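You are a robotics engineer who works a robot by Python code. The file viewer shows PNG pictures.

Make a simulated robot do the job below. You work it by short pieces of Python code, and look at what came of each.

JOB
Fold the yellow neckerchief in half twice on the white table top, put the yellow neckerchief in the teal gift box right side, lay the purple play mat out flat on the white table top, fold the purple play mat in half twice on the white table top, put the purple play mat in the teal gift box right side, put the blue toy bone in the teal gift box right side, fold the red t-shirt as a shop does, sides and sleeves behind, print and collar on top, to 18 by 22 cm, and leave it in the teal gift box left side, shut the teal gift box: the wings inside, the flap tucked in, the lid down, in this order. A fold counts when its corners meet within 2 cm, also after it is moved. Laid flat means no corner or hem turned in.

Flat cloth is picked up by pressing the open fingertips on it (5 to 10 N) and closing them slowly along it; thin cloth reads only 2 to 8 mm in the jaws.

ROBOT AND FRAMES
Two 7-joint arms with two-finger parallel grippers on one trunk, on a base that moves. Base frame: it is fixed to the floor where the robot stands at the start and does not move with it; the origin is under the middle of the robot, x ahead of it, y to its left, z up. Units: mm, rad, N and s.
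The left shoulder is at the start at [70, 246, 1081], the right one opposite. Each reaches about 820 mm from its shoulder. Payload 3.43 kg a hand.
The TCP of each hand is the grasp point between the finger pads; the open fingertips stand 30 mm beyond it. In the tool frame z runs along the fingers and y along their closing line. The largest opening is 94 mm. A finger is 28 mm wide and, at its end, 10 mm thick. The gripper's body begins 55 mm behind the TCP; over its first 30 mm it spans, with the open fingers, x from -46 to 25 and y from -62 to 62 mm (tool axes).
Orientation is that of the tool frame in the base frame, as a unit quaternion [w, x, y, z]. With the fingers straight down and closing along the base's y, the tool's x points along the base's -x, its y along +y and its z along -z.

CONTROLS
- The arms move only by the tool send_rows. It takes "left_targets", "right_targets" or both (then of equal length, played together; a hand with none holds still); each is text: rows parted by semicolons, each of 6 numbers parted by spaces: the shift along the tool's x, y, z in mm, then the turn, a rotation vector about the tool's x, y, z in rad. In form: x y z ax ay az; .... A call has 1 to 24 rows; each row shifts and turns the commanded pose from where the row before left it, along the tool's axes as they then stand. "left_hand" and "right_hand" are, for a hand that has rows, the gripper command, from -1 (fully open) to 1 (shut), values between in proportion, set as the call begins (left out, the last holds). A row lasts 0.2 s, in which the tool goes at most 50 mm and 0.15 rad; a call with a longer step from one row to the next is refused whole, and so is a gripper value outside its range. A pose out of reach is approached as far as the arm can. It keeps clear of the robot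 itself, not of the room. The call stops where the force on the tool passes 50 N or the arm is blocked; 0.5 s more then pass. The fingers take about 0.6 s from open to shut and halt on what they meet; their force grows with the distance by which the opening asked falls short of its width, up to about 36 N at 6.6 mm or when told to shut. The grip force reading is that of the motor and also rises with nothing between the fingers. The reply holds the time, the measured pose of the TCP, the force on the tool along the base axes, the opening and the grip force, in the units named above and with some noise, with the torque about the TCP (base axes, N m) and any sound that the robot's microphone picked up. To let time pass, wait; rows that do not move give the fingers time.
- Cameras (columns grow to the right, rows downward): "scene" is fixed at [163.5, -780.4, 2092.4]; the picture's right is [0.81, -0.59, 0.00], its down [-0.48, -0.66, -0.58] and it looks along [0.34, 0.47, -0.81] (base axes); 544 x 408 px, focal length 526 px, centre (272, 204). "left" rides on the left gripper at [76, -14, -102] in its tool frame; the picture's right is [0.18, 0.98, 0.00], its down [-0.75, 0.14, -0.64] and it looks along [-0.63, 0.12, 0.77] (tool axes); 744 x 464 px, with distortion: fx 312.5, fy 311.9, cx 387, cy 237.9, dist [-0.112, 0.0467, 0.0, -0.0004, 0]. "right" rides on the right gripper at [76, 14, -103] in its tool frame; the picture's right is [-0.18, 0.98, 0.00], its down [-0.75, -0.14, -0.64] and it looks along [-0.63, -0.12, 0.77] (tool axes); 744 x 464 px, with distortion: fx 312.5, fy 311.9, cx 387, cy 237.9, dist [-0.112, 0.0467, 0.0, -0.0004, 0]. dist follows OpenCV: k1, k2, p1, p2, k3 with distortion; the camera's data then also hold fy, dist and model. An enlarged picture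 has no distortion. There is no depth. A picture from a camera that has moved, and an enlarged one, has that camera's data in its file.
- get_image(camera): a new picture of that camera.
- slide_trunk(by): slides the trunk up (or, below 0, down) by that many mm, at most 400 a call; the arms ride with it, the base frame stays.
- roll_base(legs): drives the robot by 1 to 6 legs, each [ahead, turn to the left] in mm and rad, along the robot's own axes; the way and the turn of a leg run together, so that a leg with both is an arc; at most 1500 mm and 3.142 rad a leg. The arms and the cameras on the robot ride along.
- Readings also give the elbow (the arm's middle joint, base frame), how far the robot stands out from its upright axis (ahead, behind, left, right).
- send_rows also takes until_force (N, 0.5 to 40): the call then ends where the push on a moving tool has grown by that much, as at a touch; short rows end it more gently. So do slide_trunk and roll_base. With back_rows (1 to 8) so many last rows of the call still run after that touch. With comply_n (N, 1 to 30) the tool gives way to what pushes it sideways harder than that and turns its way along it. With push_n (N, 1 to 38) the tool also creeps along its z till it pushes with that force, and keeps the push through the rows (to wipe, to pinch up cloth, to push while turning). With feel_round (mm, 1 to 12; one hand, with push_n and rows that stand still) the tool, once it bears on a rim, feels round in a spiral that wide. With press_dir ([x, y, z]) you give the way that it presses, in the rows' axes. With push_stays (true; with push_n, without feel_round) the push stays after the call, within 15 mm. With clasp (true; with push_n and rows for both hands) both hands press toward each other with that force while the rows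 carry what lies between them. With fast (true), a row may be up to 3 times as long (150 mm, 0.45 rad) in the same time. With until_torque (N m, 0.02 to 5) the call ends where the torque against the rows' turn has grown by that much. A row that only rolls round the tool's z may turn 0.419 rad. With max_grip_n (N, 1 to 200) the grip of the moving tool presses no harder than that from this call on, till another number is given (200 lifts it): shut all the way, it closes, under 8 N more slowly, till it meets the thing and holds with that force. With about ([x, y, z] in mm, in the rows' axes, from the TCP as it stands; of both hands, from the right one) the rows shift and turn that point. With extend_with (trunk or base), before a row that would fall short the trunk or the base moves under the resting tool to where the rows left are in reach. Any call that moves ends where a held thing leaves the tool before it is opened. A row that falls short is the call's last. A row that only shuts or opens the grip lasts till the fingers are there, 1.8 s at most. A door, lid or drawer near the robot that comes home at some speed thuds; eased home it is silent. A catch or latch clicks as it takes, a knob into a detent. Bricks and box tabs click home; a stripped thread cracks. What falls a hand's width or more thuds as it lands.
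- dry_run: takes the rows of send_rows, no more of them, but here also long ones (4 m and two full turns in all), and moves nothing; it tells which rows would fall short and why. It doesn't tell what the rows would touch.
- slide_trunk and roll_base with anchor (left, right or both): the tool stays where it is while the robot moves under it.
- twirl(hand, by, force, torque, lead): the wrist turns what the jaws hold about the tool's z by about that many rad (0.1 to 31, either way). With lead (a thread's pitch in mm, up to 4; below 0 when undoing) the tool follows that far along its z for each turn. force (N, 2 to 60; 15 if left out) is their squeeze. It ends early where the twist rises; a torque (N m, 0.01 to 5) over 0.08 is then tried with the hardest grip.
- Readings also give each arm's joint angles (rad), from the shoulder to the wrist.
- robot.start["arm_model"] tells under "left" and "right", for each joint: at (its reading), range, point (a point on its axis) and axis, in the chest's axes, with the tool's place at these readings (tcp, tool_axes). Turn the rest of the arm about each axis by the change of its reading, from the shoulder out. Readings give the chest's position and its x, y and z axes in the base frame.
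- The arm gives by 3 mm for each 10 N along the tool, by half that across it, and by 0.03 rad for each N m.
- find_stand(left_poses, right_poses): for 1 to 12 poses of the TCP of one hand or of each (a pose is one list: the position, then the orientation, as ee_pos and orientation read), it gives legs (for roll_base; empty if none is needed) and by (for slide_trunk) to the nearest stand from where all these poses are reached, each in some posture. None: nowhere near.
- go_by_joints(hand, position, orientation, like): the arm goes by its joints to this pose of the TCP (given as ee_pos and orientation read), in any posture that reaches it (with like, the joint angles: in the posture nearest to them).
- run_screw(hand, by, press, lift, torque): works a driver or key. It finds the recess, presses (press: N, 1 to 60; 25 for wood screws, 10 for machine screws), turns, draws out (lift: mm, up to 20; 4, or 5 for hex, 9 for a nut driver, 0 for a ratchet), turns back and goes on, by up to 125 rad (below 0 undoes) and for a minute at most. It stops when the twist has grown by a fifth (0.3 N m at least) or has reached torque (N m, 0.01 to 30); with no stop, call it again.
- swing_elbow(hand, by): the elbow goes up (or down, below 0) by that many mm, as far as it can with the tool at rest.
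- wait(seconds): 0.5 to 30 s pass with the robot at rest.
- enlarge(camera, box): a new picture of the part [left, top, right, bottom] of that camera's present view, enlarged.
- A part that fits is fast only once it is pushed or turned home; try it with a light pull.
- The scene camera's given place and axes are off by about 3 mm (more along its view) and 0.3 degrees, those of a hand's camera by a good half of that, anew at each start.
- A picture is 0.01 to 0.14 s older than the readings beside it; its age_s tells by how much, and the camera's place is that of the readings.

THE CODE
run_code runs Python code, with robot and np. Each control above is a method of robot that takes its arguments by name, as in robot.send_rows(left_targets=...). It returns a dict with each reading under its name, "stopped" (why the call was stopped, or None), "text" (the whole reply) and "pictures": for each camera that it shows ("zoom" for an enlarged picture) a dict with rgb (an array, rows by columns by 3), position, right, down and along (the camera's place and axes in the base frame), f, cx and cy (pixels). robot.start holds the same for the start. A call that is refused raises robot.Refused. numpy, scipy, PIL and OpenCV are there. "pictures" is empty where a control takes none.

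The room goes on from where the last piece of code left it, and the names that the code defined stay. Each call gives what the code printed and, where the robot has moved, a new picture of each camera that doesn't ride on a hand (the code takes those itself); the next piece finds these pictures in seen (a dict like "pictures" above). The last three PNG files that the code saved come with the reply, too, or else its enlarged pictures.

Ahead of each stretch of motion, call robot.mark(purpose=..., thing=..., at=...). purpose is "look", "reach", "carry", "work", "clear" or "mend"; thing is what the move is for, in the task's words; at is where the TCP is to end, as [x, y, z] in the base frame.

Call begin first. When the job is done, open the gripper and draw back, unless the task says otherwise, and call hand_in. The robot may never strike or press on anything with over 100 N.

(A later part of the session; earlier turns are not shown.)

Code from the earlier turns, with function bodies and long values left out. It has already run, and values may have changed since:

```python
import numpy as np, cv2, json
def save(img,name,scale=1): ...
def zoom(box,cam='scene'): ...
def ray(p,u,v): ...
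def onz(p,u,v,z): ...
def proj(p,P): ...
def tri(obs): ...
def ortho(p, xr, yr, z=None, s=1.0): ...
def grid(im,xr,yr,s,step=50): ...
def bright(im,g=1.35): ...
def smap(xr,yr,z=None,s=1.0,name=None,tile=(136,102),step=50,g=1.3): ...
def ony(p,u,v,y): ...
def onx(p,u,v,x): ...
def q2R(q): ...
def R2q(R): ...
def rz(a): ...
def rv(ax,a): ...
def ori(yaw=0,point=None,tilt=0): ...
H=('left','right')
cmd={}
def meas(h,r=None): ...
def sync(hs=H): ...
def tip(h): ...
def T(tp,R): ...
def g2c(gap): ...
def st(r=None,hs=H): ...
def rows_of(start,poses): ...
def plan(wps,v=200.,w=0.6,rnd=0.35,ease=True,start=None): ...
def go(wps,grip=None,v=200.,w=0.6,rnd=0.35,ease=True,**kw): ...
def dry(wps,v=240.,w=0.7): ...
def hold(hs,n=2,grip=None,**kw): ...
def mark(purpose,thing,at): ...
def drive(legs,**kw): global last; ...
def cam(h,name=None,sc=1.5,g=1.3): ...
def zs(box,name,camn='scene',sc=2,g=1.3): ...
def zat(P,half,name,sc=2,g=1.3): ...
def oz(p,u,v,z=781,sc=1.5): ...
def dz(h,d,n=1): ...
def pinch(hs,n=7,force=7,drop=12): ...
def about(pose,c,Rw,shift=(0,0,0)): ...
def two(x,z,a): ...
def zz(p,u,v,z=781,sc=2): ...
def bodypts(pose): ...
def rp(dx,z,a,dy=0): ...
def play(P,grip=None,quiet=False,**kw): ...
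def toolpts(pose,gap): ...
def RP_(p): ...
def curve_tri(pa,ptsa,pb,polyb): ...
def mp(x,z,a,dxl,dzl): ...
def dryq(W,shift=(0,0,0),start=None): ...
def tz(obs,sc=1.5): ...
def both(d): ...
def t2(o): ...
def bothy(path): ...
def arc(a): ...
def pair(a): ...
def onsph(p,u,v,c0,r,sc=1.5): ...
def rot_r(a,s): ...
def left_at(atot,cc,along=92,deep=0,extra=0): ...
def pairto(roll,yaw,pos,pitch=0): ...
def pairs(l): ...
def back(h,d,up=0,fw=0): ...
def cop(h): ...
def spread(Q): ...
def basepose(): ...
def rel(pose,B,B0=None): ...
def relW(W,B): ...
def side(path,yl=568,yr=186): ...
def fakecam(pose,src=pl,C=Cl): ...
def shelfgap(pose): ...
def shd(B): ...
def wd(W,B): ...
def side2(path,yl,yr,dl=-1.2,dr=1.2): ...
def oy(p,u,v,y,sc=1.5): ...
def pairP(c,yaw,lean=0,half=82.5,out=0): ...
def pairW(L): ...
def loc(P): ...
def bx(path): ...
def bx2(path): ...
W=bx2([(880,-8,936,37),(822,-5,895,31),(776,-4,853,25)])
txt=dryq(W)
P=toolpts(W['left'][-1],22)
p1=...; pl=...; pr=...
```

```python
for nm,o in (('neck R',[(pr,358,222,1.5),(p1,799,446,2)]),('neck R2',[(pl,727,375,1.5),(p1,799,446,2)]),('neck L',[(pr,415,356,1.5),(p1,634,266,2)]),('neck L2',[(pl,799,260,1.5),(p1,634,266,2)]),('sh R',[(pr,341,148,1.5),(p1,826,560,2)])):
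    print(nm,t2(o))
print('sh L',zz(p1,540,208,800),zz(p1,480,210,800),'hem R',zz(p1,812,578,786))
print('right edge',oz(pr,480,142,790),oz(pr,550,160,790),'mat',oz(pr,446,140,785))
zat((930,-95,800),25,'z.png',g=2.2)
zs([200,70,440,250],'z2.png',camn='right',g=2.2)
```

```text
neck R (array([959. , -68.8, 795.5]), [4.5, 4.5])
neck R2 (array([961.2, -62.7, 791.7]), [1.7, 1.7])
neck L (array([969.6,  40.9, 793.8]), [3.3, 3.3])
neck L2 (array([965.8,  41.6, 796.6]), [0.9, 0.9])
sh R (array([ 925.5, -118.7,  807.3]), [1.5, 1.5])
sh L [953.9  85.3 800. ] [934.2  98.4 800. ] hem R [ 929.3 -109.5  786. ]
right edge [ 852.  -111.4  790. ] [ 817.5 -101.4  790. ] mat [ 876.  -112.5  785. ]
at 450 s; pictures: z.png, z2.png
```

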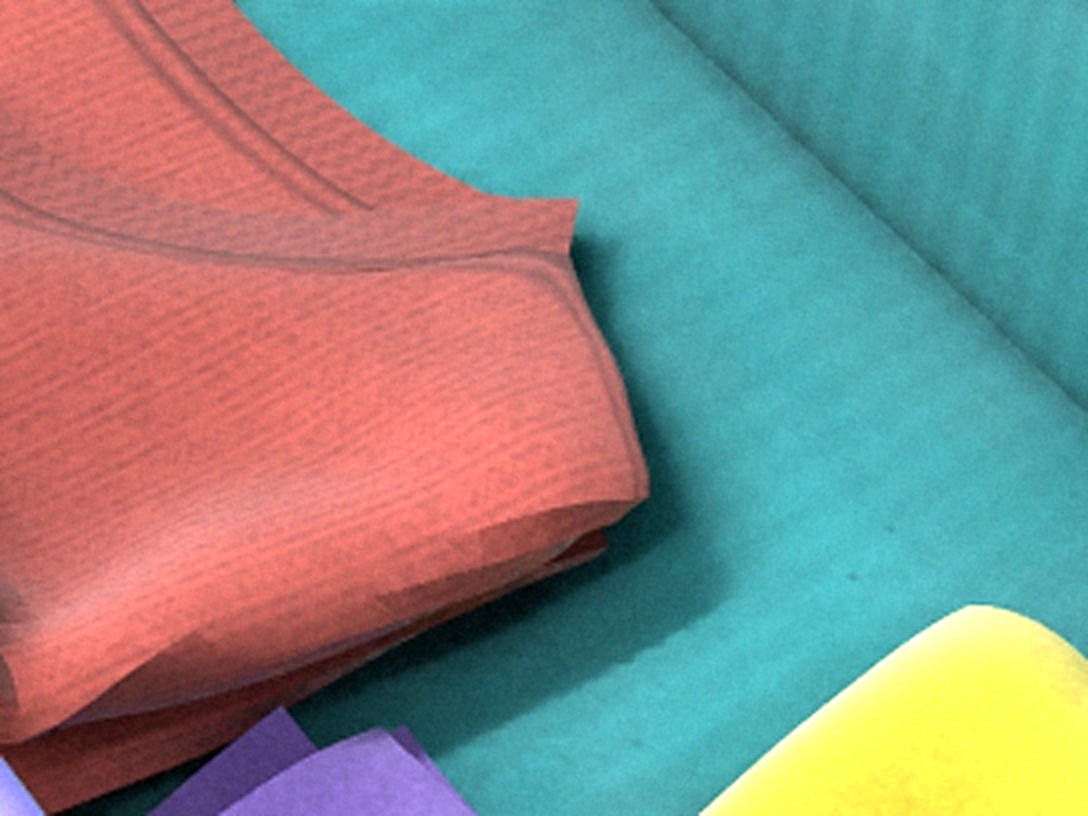

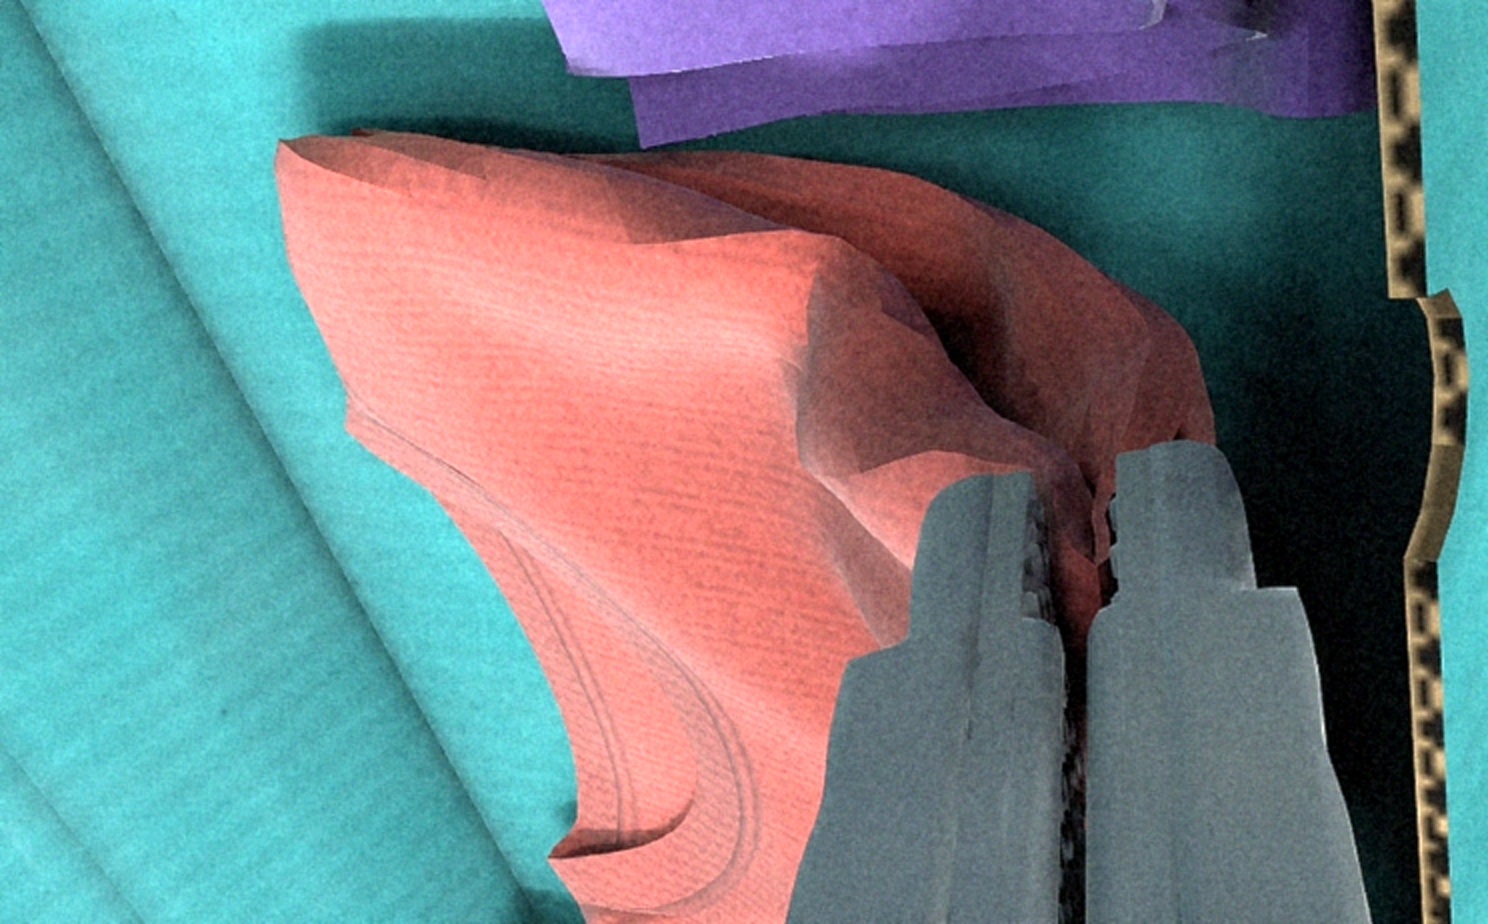

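```python
def bx3(path): return pairW([((x,y,z),-90,l,hf,o) for x,y,z,l,hf,o in path])
mark('mend','red t-shirt: shoulder end spread too wide',[915,-6,1010])
W=bx3([(825,-4,897,29,79.5,3),(885,-5,950,32,78,10),(915,-6,1012,32,76,20)])
txt=dryq(W); print(txt)
print([round(shelfgap(q)) for q in W['left']],np.round(bodypts(W['left'][-1]).max(0)))
if 'every row' in txt:
    go(W,v=80)
    pl=cam('left','l.png',g=1.5); pr=cam('right','r.png',g=1.7)
    p1=zat((920,-10,880),65,'a.png',g=1.7)
```

```text
every row is in reach
[207, 184, 165] [ 930.  215. 1185.]
t 453.1 stopped None base [317.9, 28.8, 0.004]
  left tip [ 915.    70.2 1012.3] z [0.5, -0.34, -0.8] F [-1.6, -0.7, 0.0] gap 6.0 gf 34.2 dcmd [ 0.1 -0.2 -0.3] elb [626.0, 428.0, 1156.0]
  right tip [ 914.3  -81.7 1012. ] z [0.5, 0.34, -0.8] F [-0.9, 1.9, 0.2] gap 6.5 gf 33.0 dcmd [ 0.7 -0.3  0. ] elb [609.0, -406.0, 1077.0]
at 454 s; pictures: scene, l.png, r.png, a.png
```

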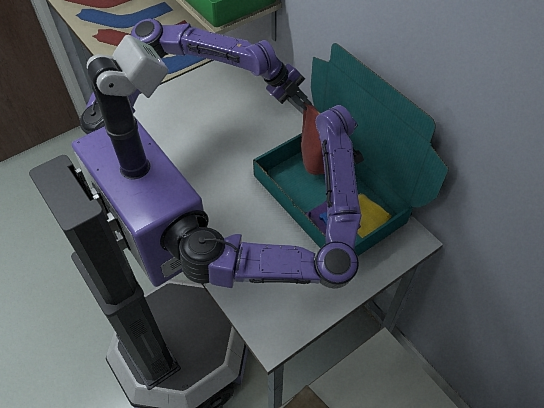

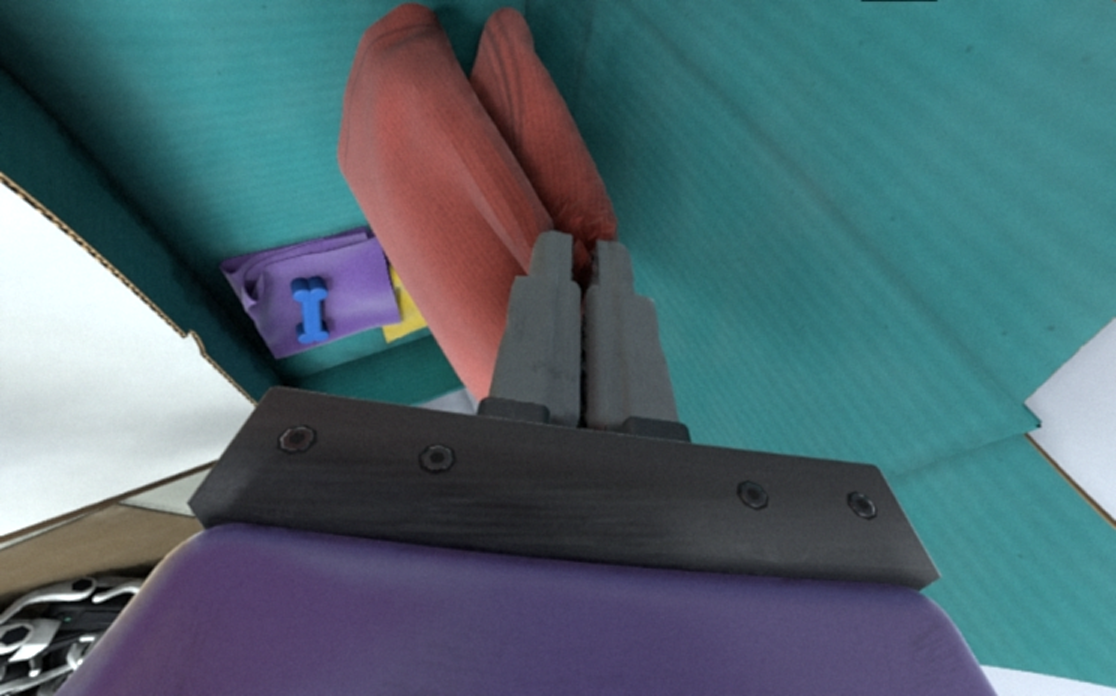

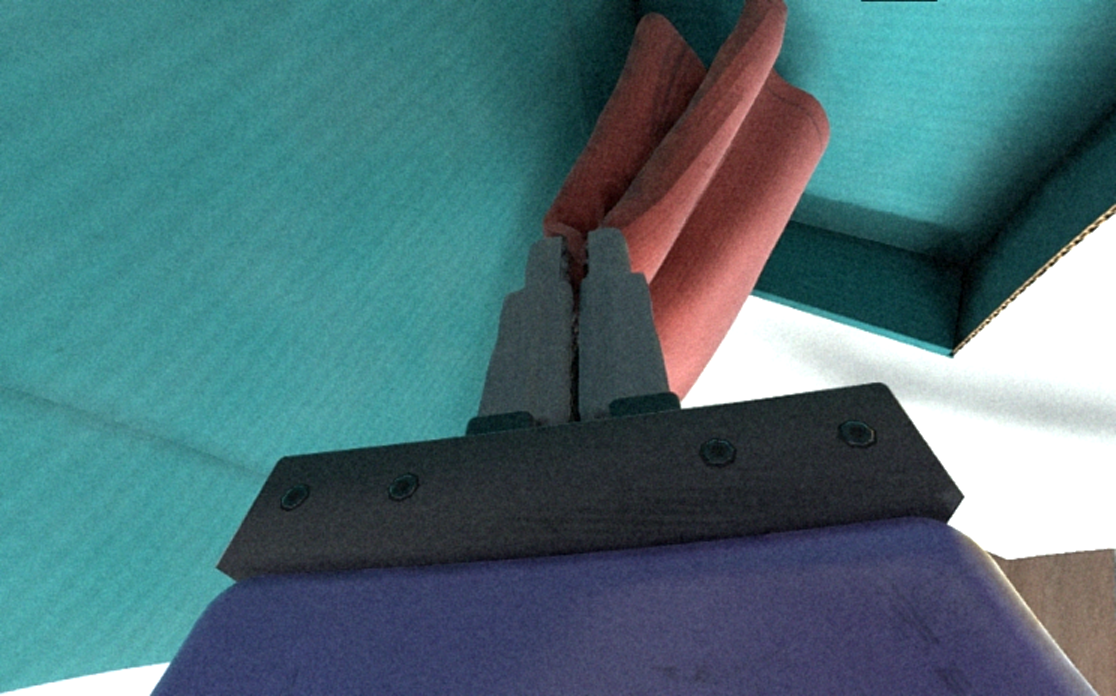

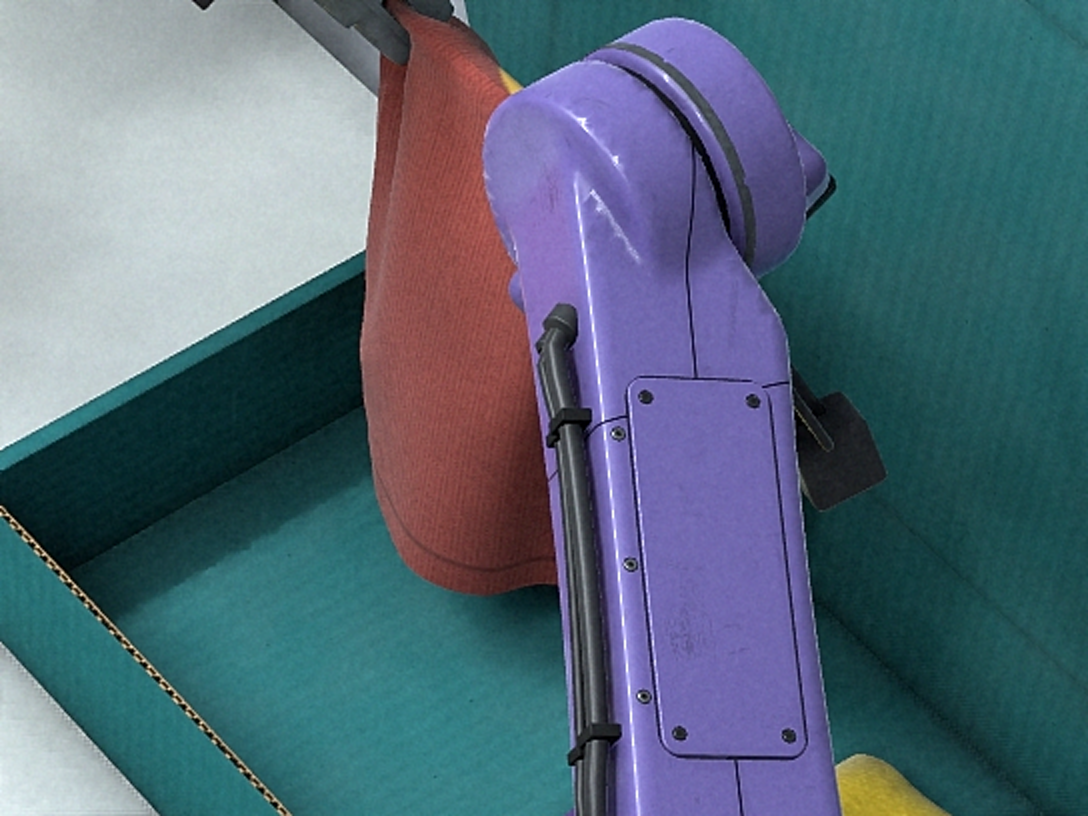

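```python
for z in (835,850): print(z,'shL',oz(pl,505,8,z),'shR',oz(pr,652,13,z))
for z in (810,825): print(z,'hemL',oz(pl,415,3,z),'hemL bulge',oz(pl,345,95,z),oz(pl,338,165,z),'hemR',oz(pr,770,0,z),'bulge',oz(pr,829,130,z),'valley',oz(pr,775,70,z))
print(t2([(pr,829,130,1.5),(p1,420,578,2)]))
zs([200,0,440,180],'z.png',camn='left',g=1.9); zs([340,0,580,180],'z2.png',camn='right',g=2.2)
```

```text
835 shL [964.2  69.4 835. ] shR [966.8 -79.  835. ]
850 shL [957.5  76.4 850. ] shR [960.  -86.1 850. ]
810 hemL [923.7  63.2 810. ] hemL bulge [877.9  18.3 810. ] [863.1 -27.  810. ] hemR [911.3 -77.6 810. ] bulge [865.2 -10.3 810. ] valley [902.9 -41.9 810. ]
825 hemL [919.8  69.9 825. ] hemL bulge [876.4  27.5 825. ] [862.4 -15.4 825. ] hemR [908.1 -84.2 825. ] bulge [864.4 -20.5 825. ] valley [900.1 -50.4 825. ]
(array([865.5,  -9.7, 817.1]), [4.6, 4.6])
at 455 s; pictures: z.png, z2.png
```

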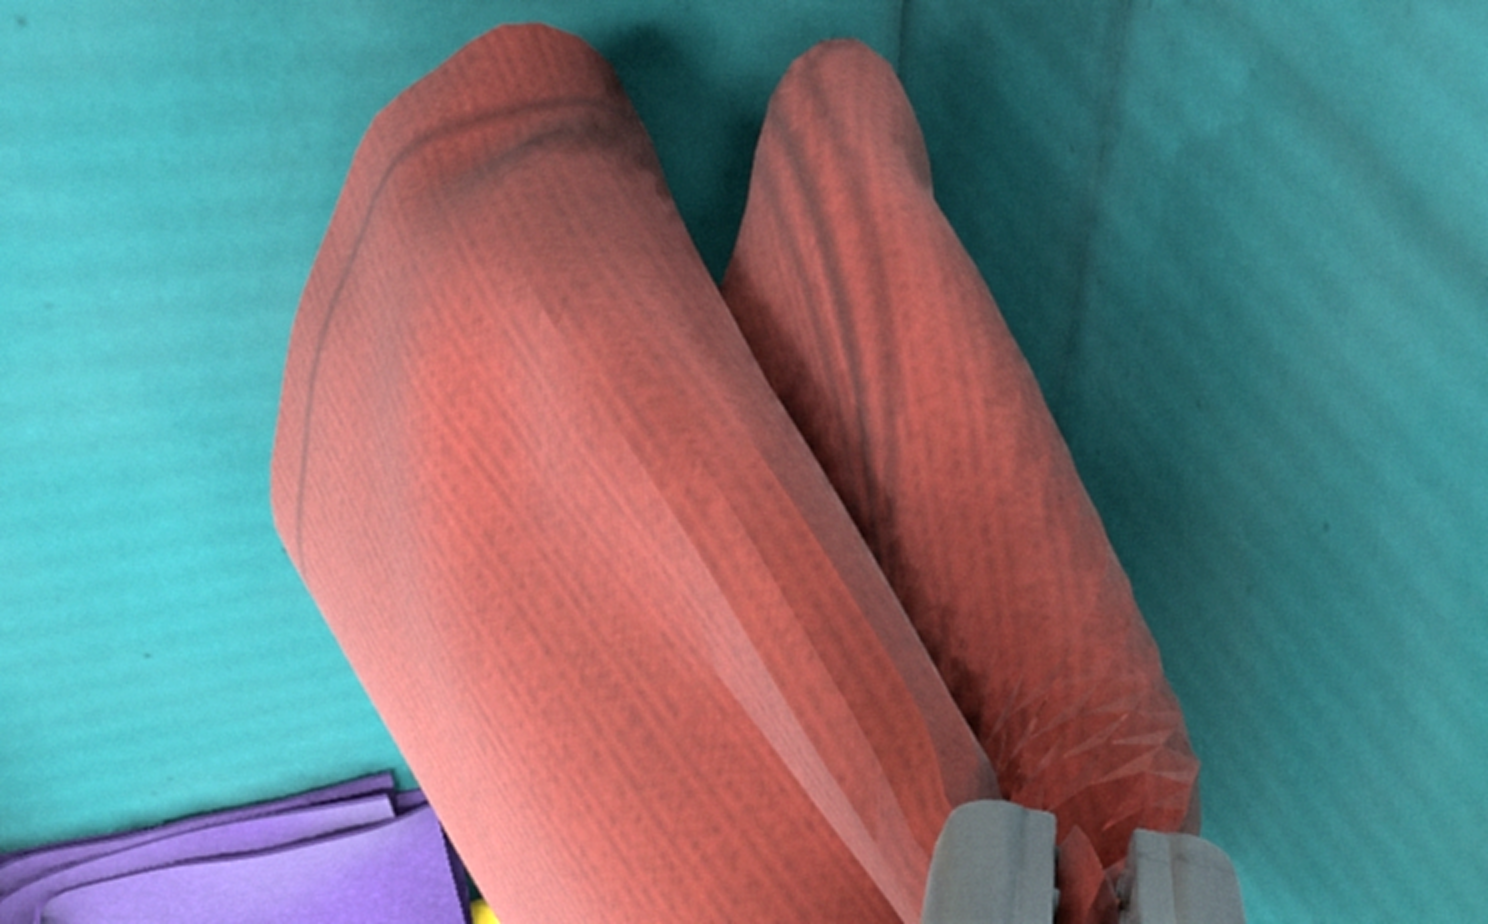

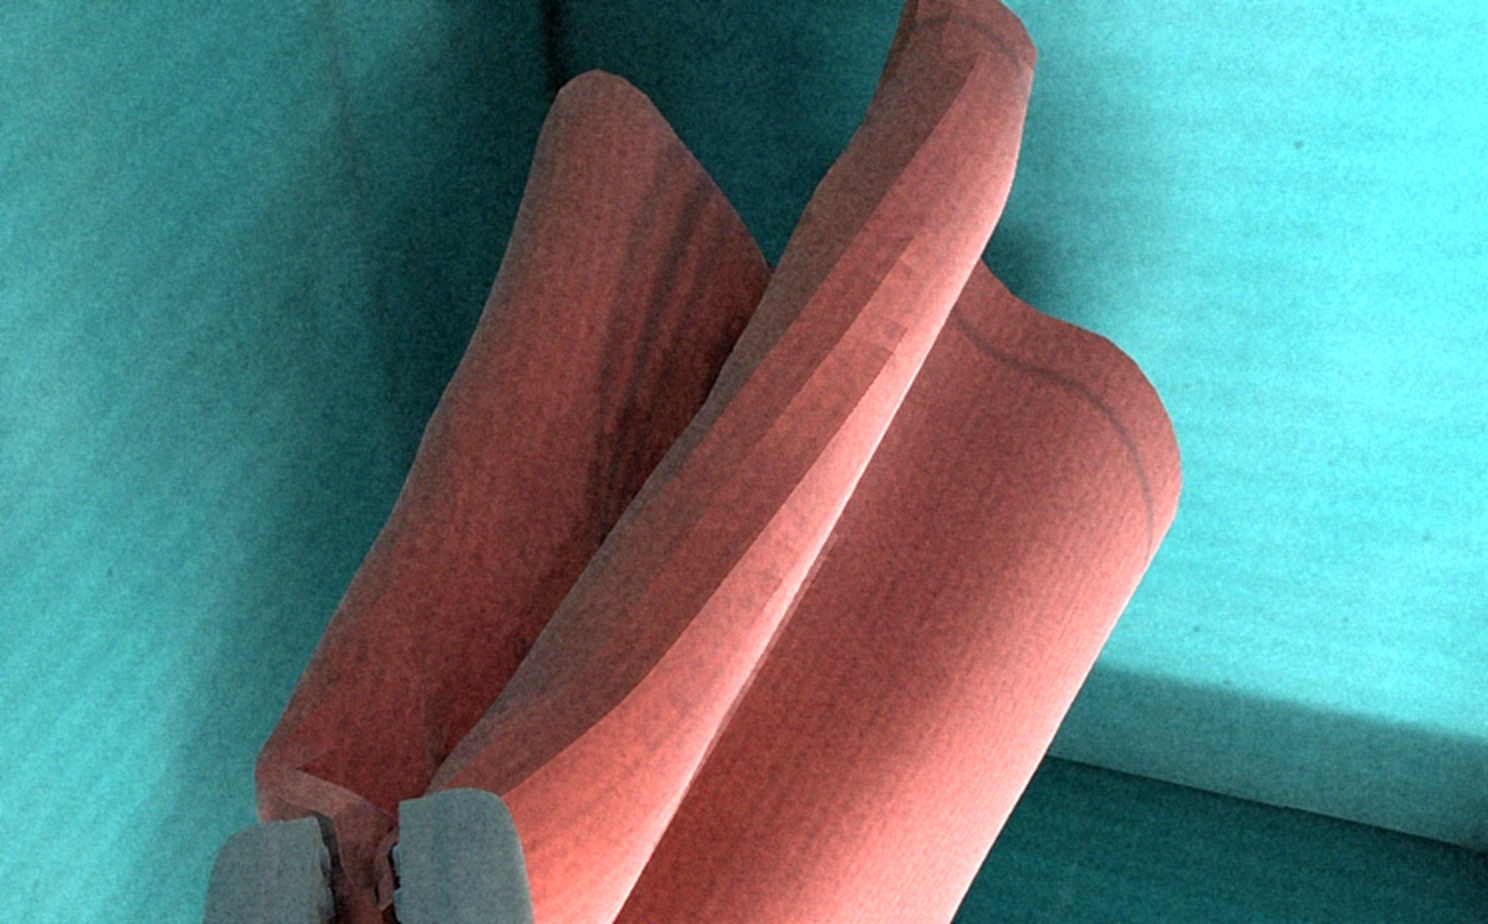

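```python
def pairQ(x,y,z,lean,half,out,psi):
    Rl=rv(np.cross([0,0,-1],[1,0,0.]),lean)
    L=Rl@rv(np.cross([0,0,-1],[0,-1,0.]),out)@ori(-90+psi); Rr_=Rl@rv(np.cross([0,0,-1],[0,1,0.]),out)@ori(90-psi)
    return T((x,y+half,z),L),T((x,y-half,z),Rr_)
def bx4(path):
    P=[pairQ(*a) for a in path]; return {'left':[p[0] for p in P],'right':[p[1] for p in P]}
mark('mend','red t-shirt: lay again, narrower',[955,-6,990])
W=bx4([(955,-6,992,34,78,8,8)])
txt=dryq(W); print(txt,np.round(bodypts(W['left'][-1]).max(0)))
if 'every row' in txt:
    go(W,v=60,w=0.3)
    pl=cam('left','l.png',g=1.5); pr=cam('right','r.png',g=1.7)
    p1=zat((940,-10,870),65,'a.png',g=1.7)
```

```text
every row is in reach [ 961.  194. 1164.]
t 456.4 stopped None base [317.9, 28.8, 0.004]
  left tip [954.7  72.1 992.3] z [0.56, -0.14, -0.82] F [-0.8, -0.9, 1.1] gap 6.0 gf 34.1 dcmd [ 0.4 -0.  -0.3] elb [645.0, 381.0, 1169.0]
  right tip [955.  -83.9 991.7] z [0.55, 0.14, -0.82] F [-0.8, 1.8, 0.7] gap 6.5 gf 32.5 dcmd [-0.  -0.2  0.2] elb [635.0, -370.0, 1084.0]
at 457 s; pictures: scene, l.png, r.png, a.png
```

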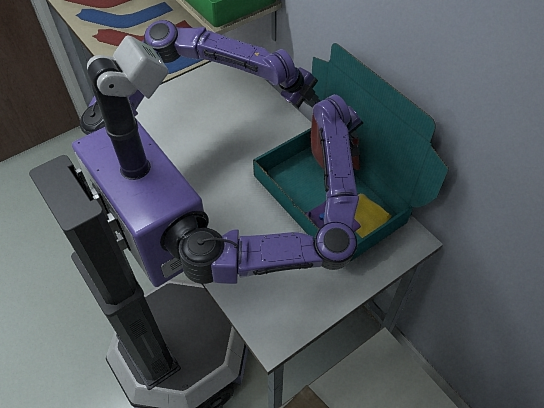

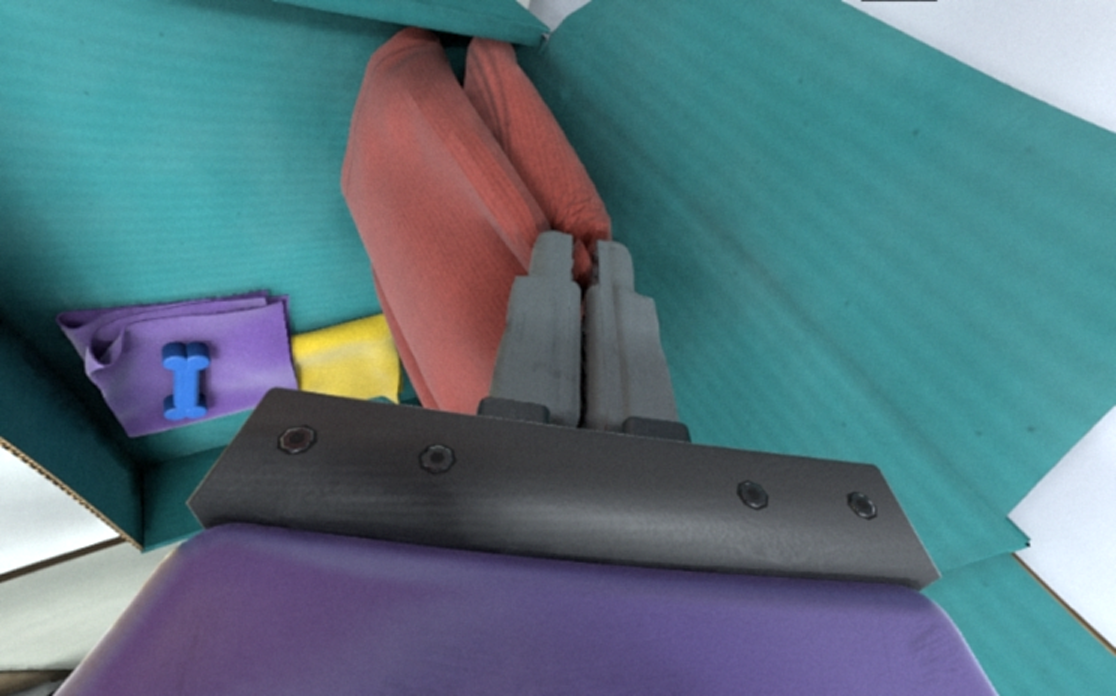

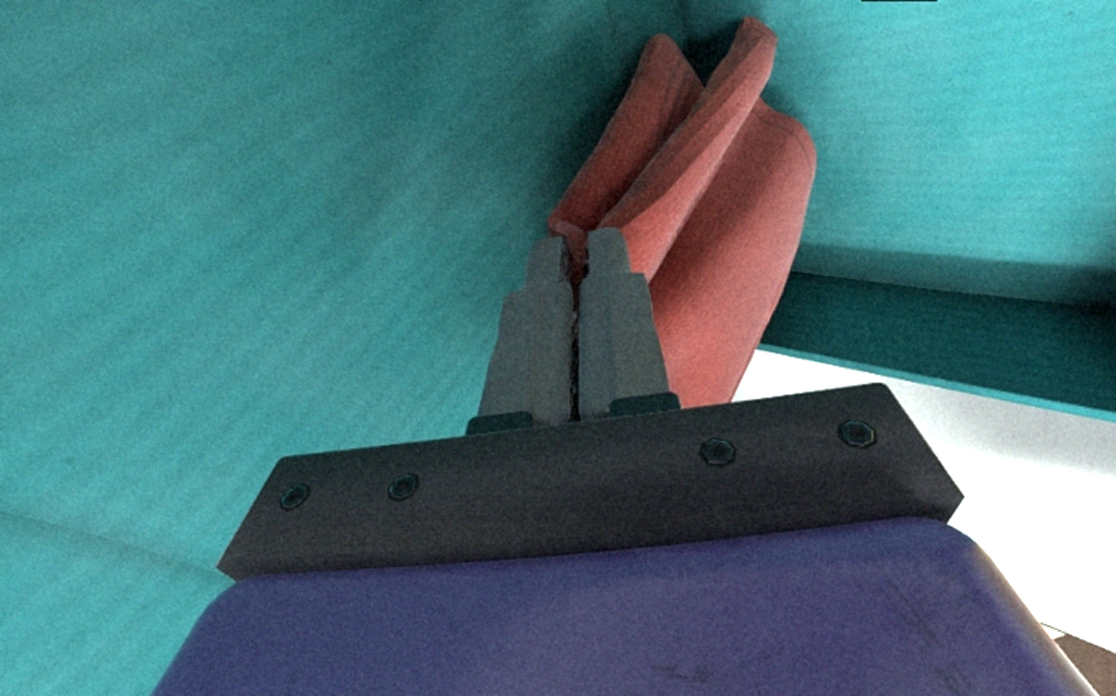

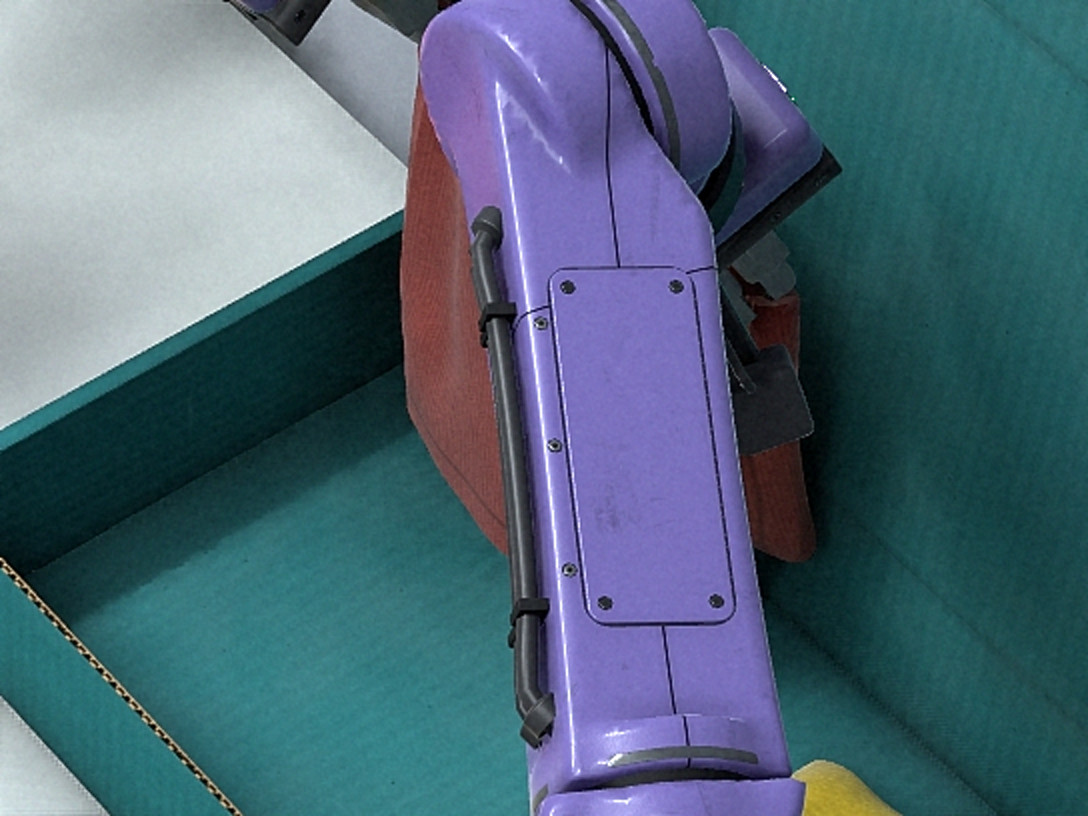

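```python
print('shR',t2([(pr,660,35,1.5),(p1,805,560,2)]))
for z in (815,830): print(z,'shL',oz(pl,490,38,z),'shR',oz(pr,660,35,z))
for z in (792,802): print(z,'hemL',oz(pl,415,29,z),oz(pl,372,55,z),'bulge',oz(pl,342,185,z),'hemR',oz(pr,752,17,z),oz(pr,776,40,z),'bulge',oz(pr,816,160,z))
```

```text
shR (array([ 982.7, -108.9,  851.4]), [1.4, 1.4])
815 shL [996.8  85.  815. ] shR [1002.7  -99.   815. ]
830 shL [989.3  89.4 830. ] shR [ 995.  -103.4  830. ]
792 hemL [963.6  76.5 792. ] [941.4  60.5 792. ] bulge [924.1 -19.7 792. ] hemR [959.5 -93.4 792. ] [947.5 -80.3 792. ] bulge [926.   -8.8 792. ]
802 hemL [960.2  79.5 802. ] [938.7  64.1 802. ] bulge [922.1 -13.3 802. ] hemR [956.3 -96.2 802. ] [944.7 -83.6 802. ] bulge [923.9 -14.6 802. ]
at 457 s; pictures: none, as the robot has not moved
```

```python
mark('mend','red t-shirt: lay again, narrower',[886,-5,956])
W=bx4([(950,-6,977,34,78,8,8),(918,-6,970,34,77,12,14),(886,-5,956,32,72,22,28)])
txt=dryq(W); print(txt)
if 'every row' in txt:
    go(W,v=55,w=0.35)
    pl=cam('left','l.png',g=1.5); pr=cam('right','r.png',g=1.7)
    p1=zat((920,-10,850),65,'a.png',g=1.7)
```

```text
every row is in reach
t 459.4 stopped None base [317.9, 28.8, 0.004]
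  left tip [885.8  67.4 956.1] z [0.49, -0.37, -0.79] F [-1.3, -1.5, 0.9] gap 6.0 gf 34.3 dcmd [ 0.3 -0.4 -0.1] elb [617.0, 445.0, 1143.0]
  right tip [885.9 -76.9 955.9] z [0.49, 0.38, -0.78] F [-0.4, 1.9, 0.7] gap 6.5 gf 32.3 dcmd [ 0.2 -0.   0.2] elb [587.0, -427.0, 1057.0]
at 460 s; pictures: scene, l.png, r.png, a.png
```

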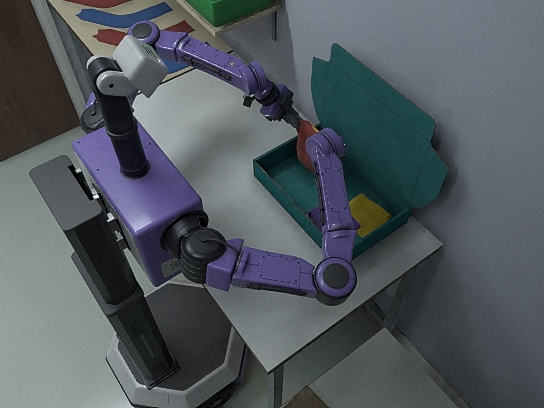

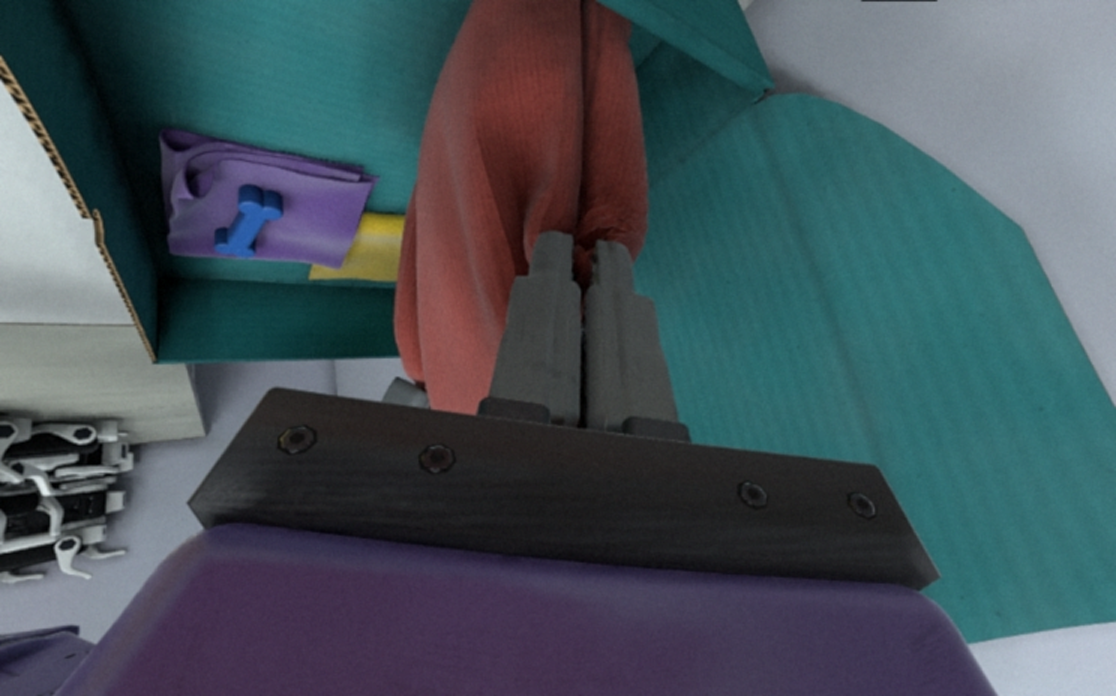

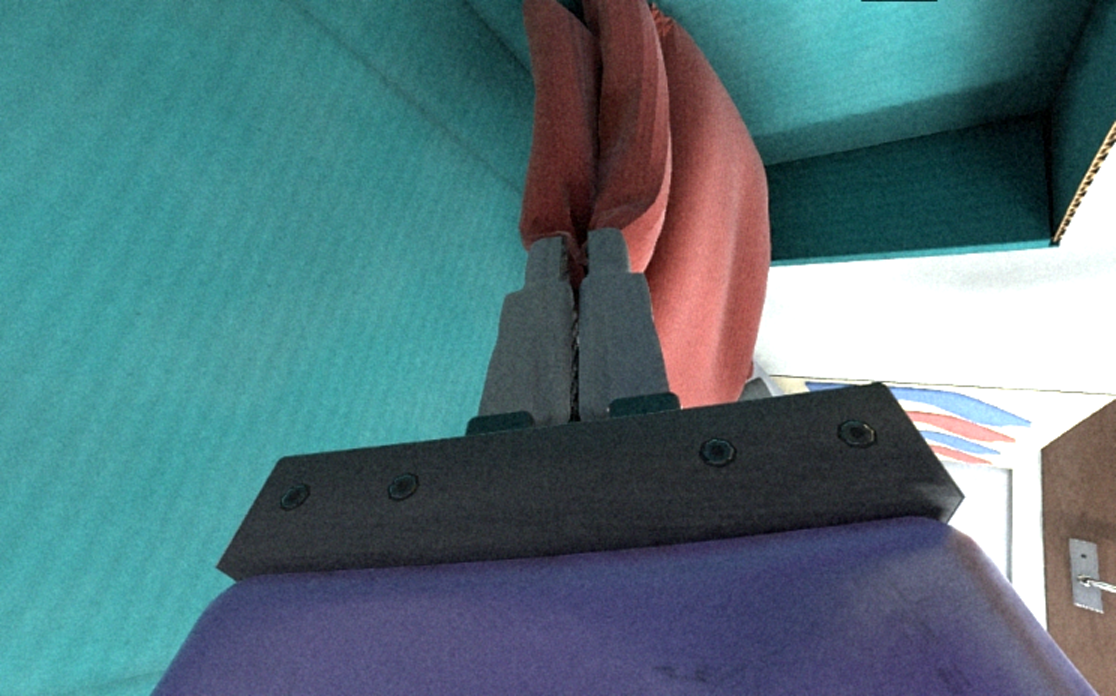

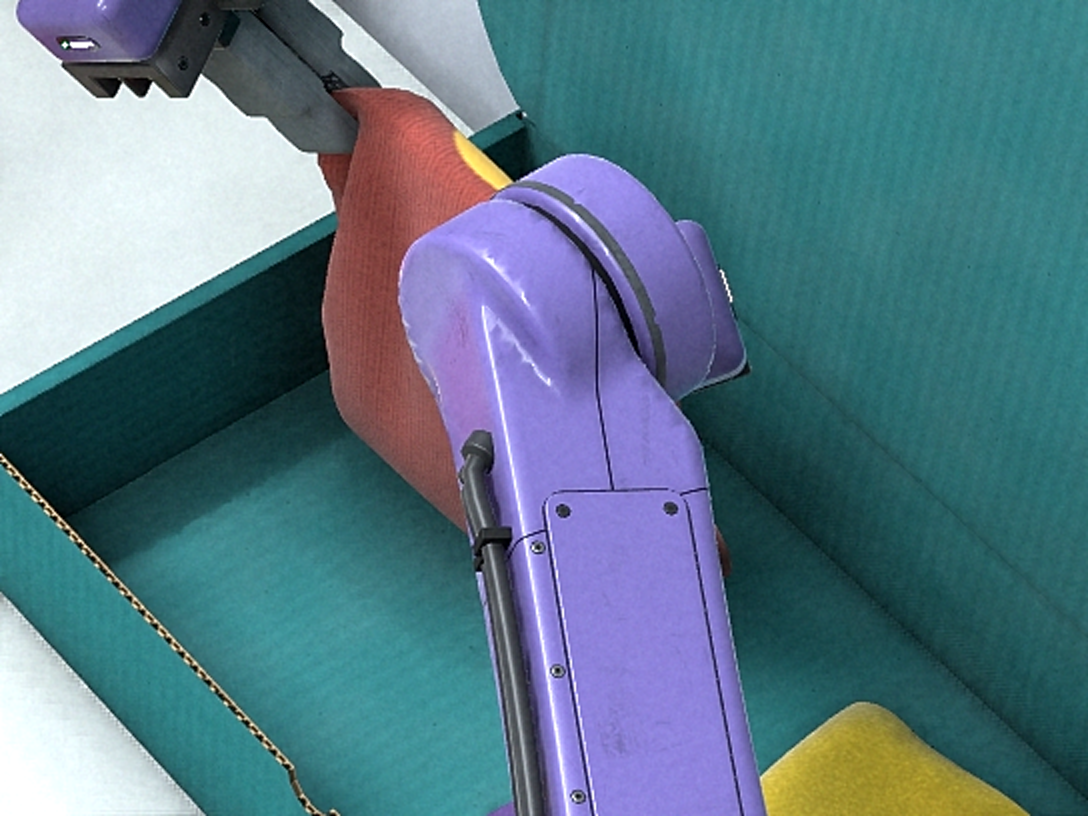

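```python
mark('mend','red t-shirt: lay again, narrower',[777,-4,854])
W=bx4([(828,-4,905,29,72,22,28),(793,-4,870,26,73,19,22),(777,-4,854,25,77,8,8)])
txt=dryq(W); print(txt)
for h in H:
    for q in W[h][1:]:
        P=toolpts(q,7); print(h,np.round(P[P[:,2]<875],0).tolist())
if 'every row' in txt:
    go(W,v=70,w=0.35)
    pl=cam('left','l.png',g=1.5); pr=cam('right','r.png',g=1.7)
    p1=zat((880,-10,820),65,'a.png',g=1.7)
```

```text
every row is in reach
left [[784.0, 52.0, 872.0], [787.0, 80.0, 863.0], [778.0, 76.0, 860.0], [793.0, 83.0, 865.0], [802.0, 86.0, 868.0]]
left [[775.0, 59.0, 855.0], [766.0, 57.0, 851.0], [751.0, 60.0, 868.0], [781.0, 60.0, 858.0], [790.0, 61.0, 862.0], [773.0, 86.0, 850.0], [764.0, 85.0, 846.0], [749.0, 87.0, 863.0], [779.0, 87.0, 853.0], [788.0, 89.0, 857.0]]
right [[784.0, -60.0, 872.0], [793.0, -91.0, 865.0], [802.0, -94.0, 868.0], [787.0, -88.0, 863.0], [778.0, -84.0, 860.0]]
right [[781.0, -68.0, 858.0], [790.0, -69.0, 862.0], [775.0, -67.0, 855.0], [766.0, -65.0, 851.0], [751.0, -68.0, 868.0], [779.0, -95.0, 853.0], [788.0, -97.0, 857.0], [773.0, -94.0, 850.0], [764.0, -93.0, 846.0], [749.0, -95.0, 863.0]]
t 463.2 stopped None base [317.9, 28.8, 0.004]
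  left tip [777.   73.2 854.2] z [0.41, -0.14, -0.9] F [-1.0, -0.1, 1.4] gap 6.0 gf 33.9 dcmd [-0.2 -0.2 -0.3] elb [632.0, 424.0, 1140.0]
  right tip [776.9 -80.6 854. ] z [0.42, 0.14, -0.9] F [-0.2, 1.3, 0.5] gap 6.5 gf 32.9 dcmd [ 0.1 -0.5  0. ] elb [581.0, -430.0, 1039.0]
at 465 s; pictures: scene, l.png, r.png, a.png
```

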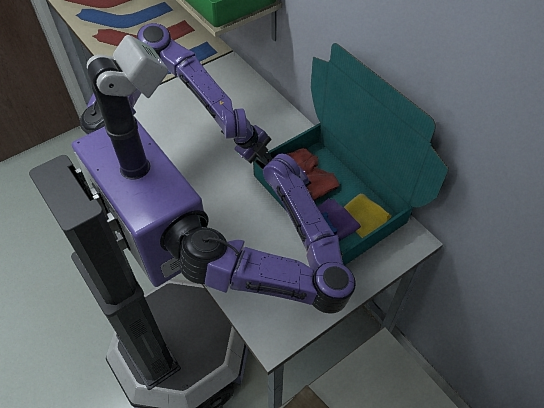

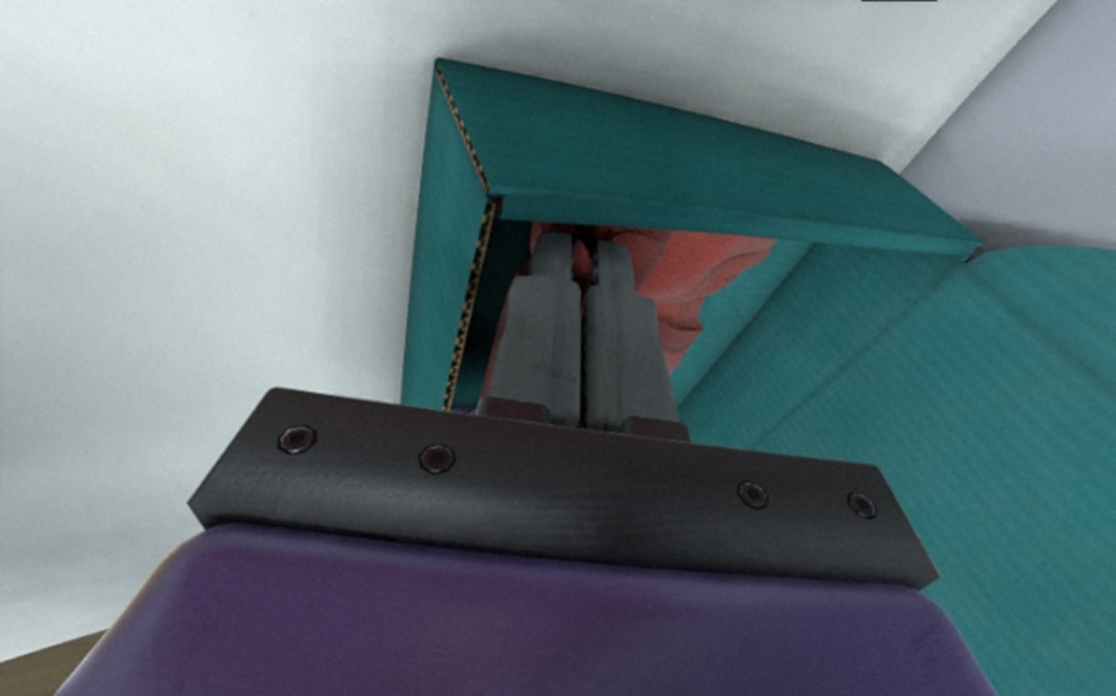

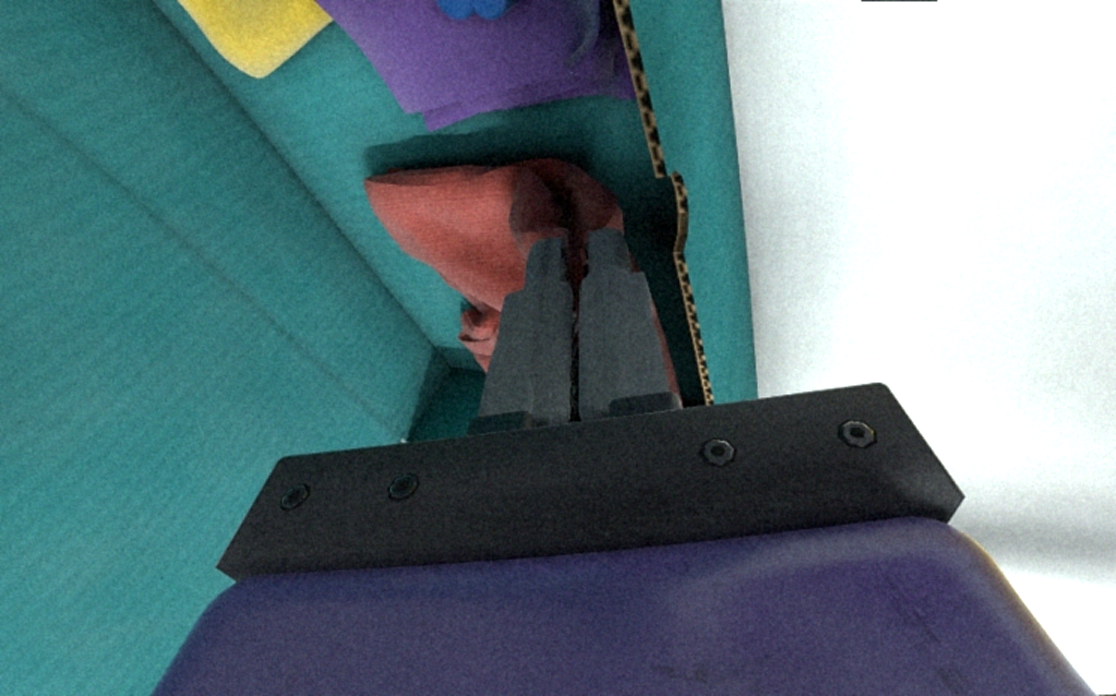

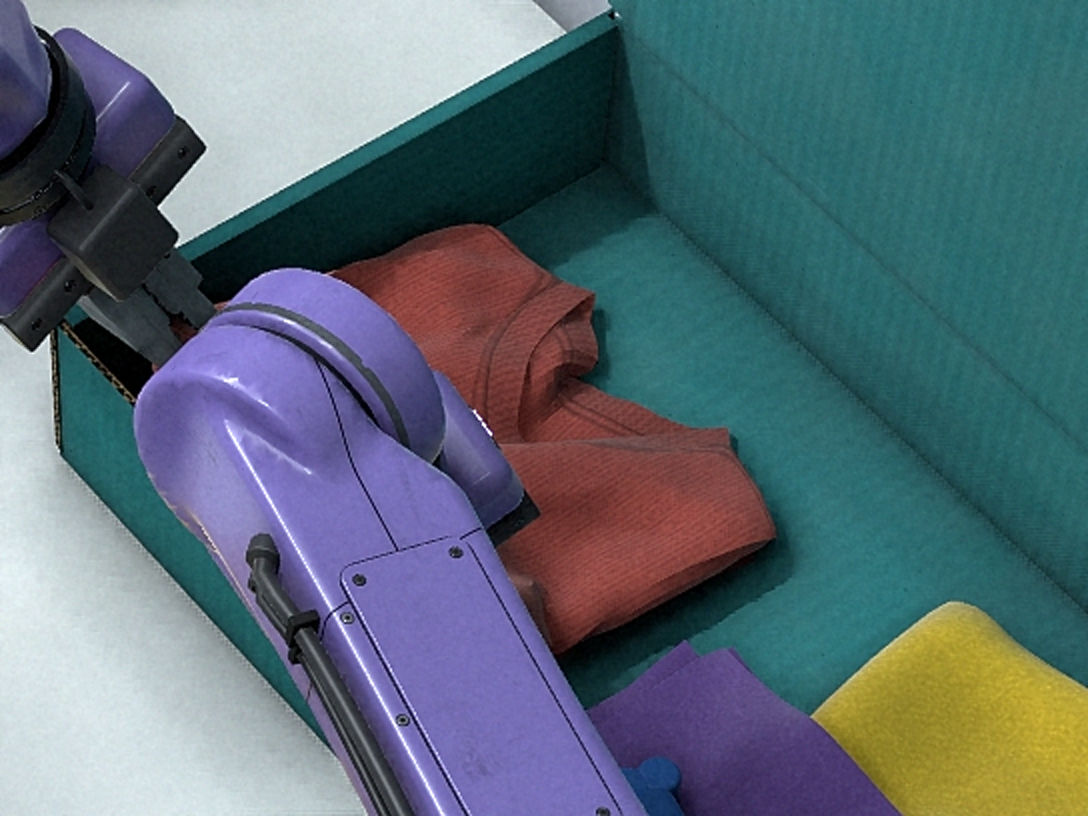

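```python
W1=bx4([(800,-4,950,25,79.5,0,0),(785,-2,1080,25,79.5,0,0),(680,0,1085,20,79.5,0,0),(676,0,990,15,79.5,0,0),(760,0,975,5,79.5,0,0),(835,-2,915,-5,79.5,0,0),(878,-4,815,-12,79.5,0,0)])
print(dryq(W1)); print(wd(W1,basepose()))
for q in W1['left'][-2:]: print(np.round(bodypts(q).max(0)))
W2=bx4([(860,-4,900,0,75,0,0),(700,-4,930,45,65,4,0),(670,-4,880,70,58,6,0),(722,-4,862,70,58,6,0)])
W12={h:W1[h]+W2[h] for h in H}
a={h+'_targets':'; '.join(rows_of(cmd[h],W12[h])) for h in H}
print(robot.dry_run(**a)['text']); print(wd(W2,basepose()))
```

```text
every row is in reach
{'left': [382, 413, 360, 326, 418, 508, 573], 'right': [352, 387, 331, 294, 395, 488, 554]}
[ 907.  176. 1084.]
[963. 174. 986.]
left hand would fall short: row 10, 11 (row 10: joint 4 at its end (1 is at the shoulder); short by 70.0 mm and 0.436 rad; another posture of the arm reaches the last pose; with extend_with the robot looks for a place from which the rows are in reach)
right hand would fall short: row 9, 10, 11 (row 9: joint 4 at its end (1 is at the shoulder); short by 36.0 mm and 0.157 rad; the last pose is in reach with the trunk moved by 50.0 mm; with extend_with the robot looks for a place from which the rows are in reach)
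{'left': [515, 253, 247, 276], 'right': [493, 205, 197, 233]}
at 468 s; pictures: scene
```

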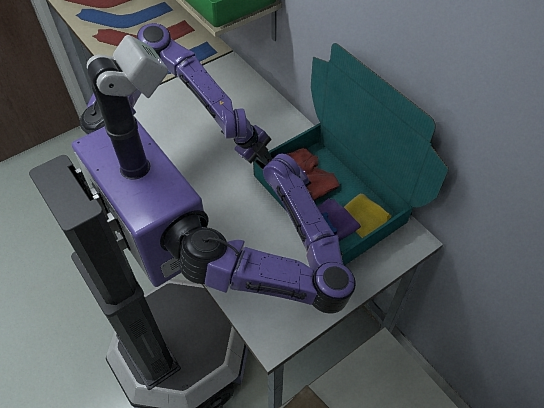

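```python
mark('mend','red t-shirt: change to a grip at its open end',[676,0,990])
W=bx4([(800,-3,950,25,79.5,0,0),(785,0,1082,25,79.5,0,0),(680,2,1085,20,79.5,0,0),(674,2,992,15,79.5,0,0)])
txt=dryq(W); print(txt)
if 'every row' in txt:
    go(W,v=120)
    pl=cam('left','l.png',g=1.3); pr=cam('right','r.png',g=1.4)
    p1=zat((720,-10,880),75,'a.png',g=1.5)
```

```text
every row is in reach
t 472.1 stopped None base [317.9, 28.8, 0.004]
  left tip [673.2  81.4 992. ] z [0.26, 0.01, -0.97] F [-0.5, -0.3, 0.6] gap 6.0 gf 34.1 dcmd [ 0.8  0.3 -0. ] elb [588.0, 413.0, 1244.0]
  right tip [673.3 -77.9 992.2] z [0.26, -0.0, -0.97] F [-0.4, 1.4, 0.5] gap 6.5 gf 32.6 dcmd [ 0.7  0.4 -0.2] elb [594.0, -409.0, 1155.0]
at 473 s; pictures: scene, l.png, r.png, a.png
```

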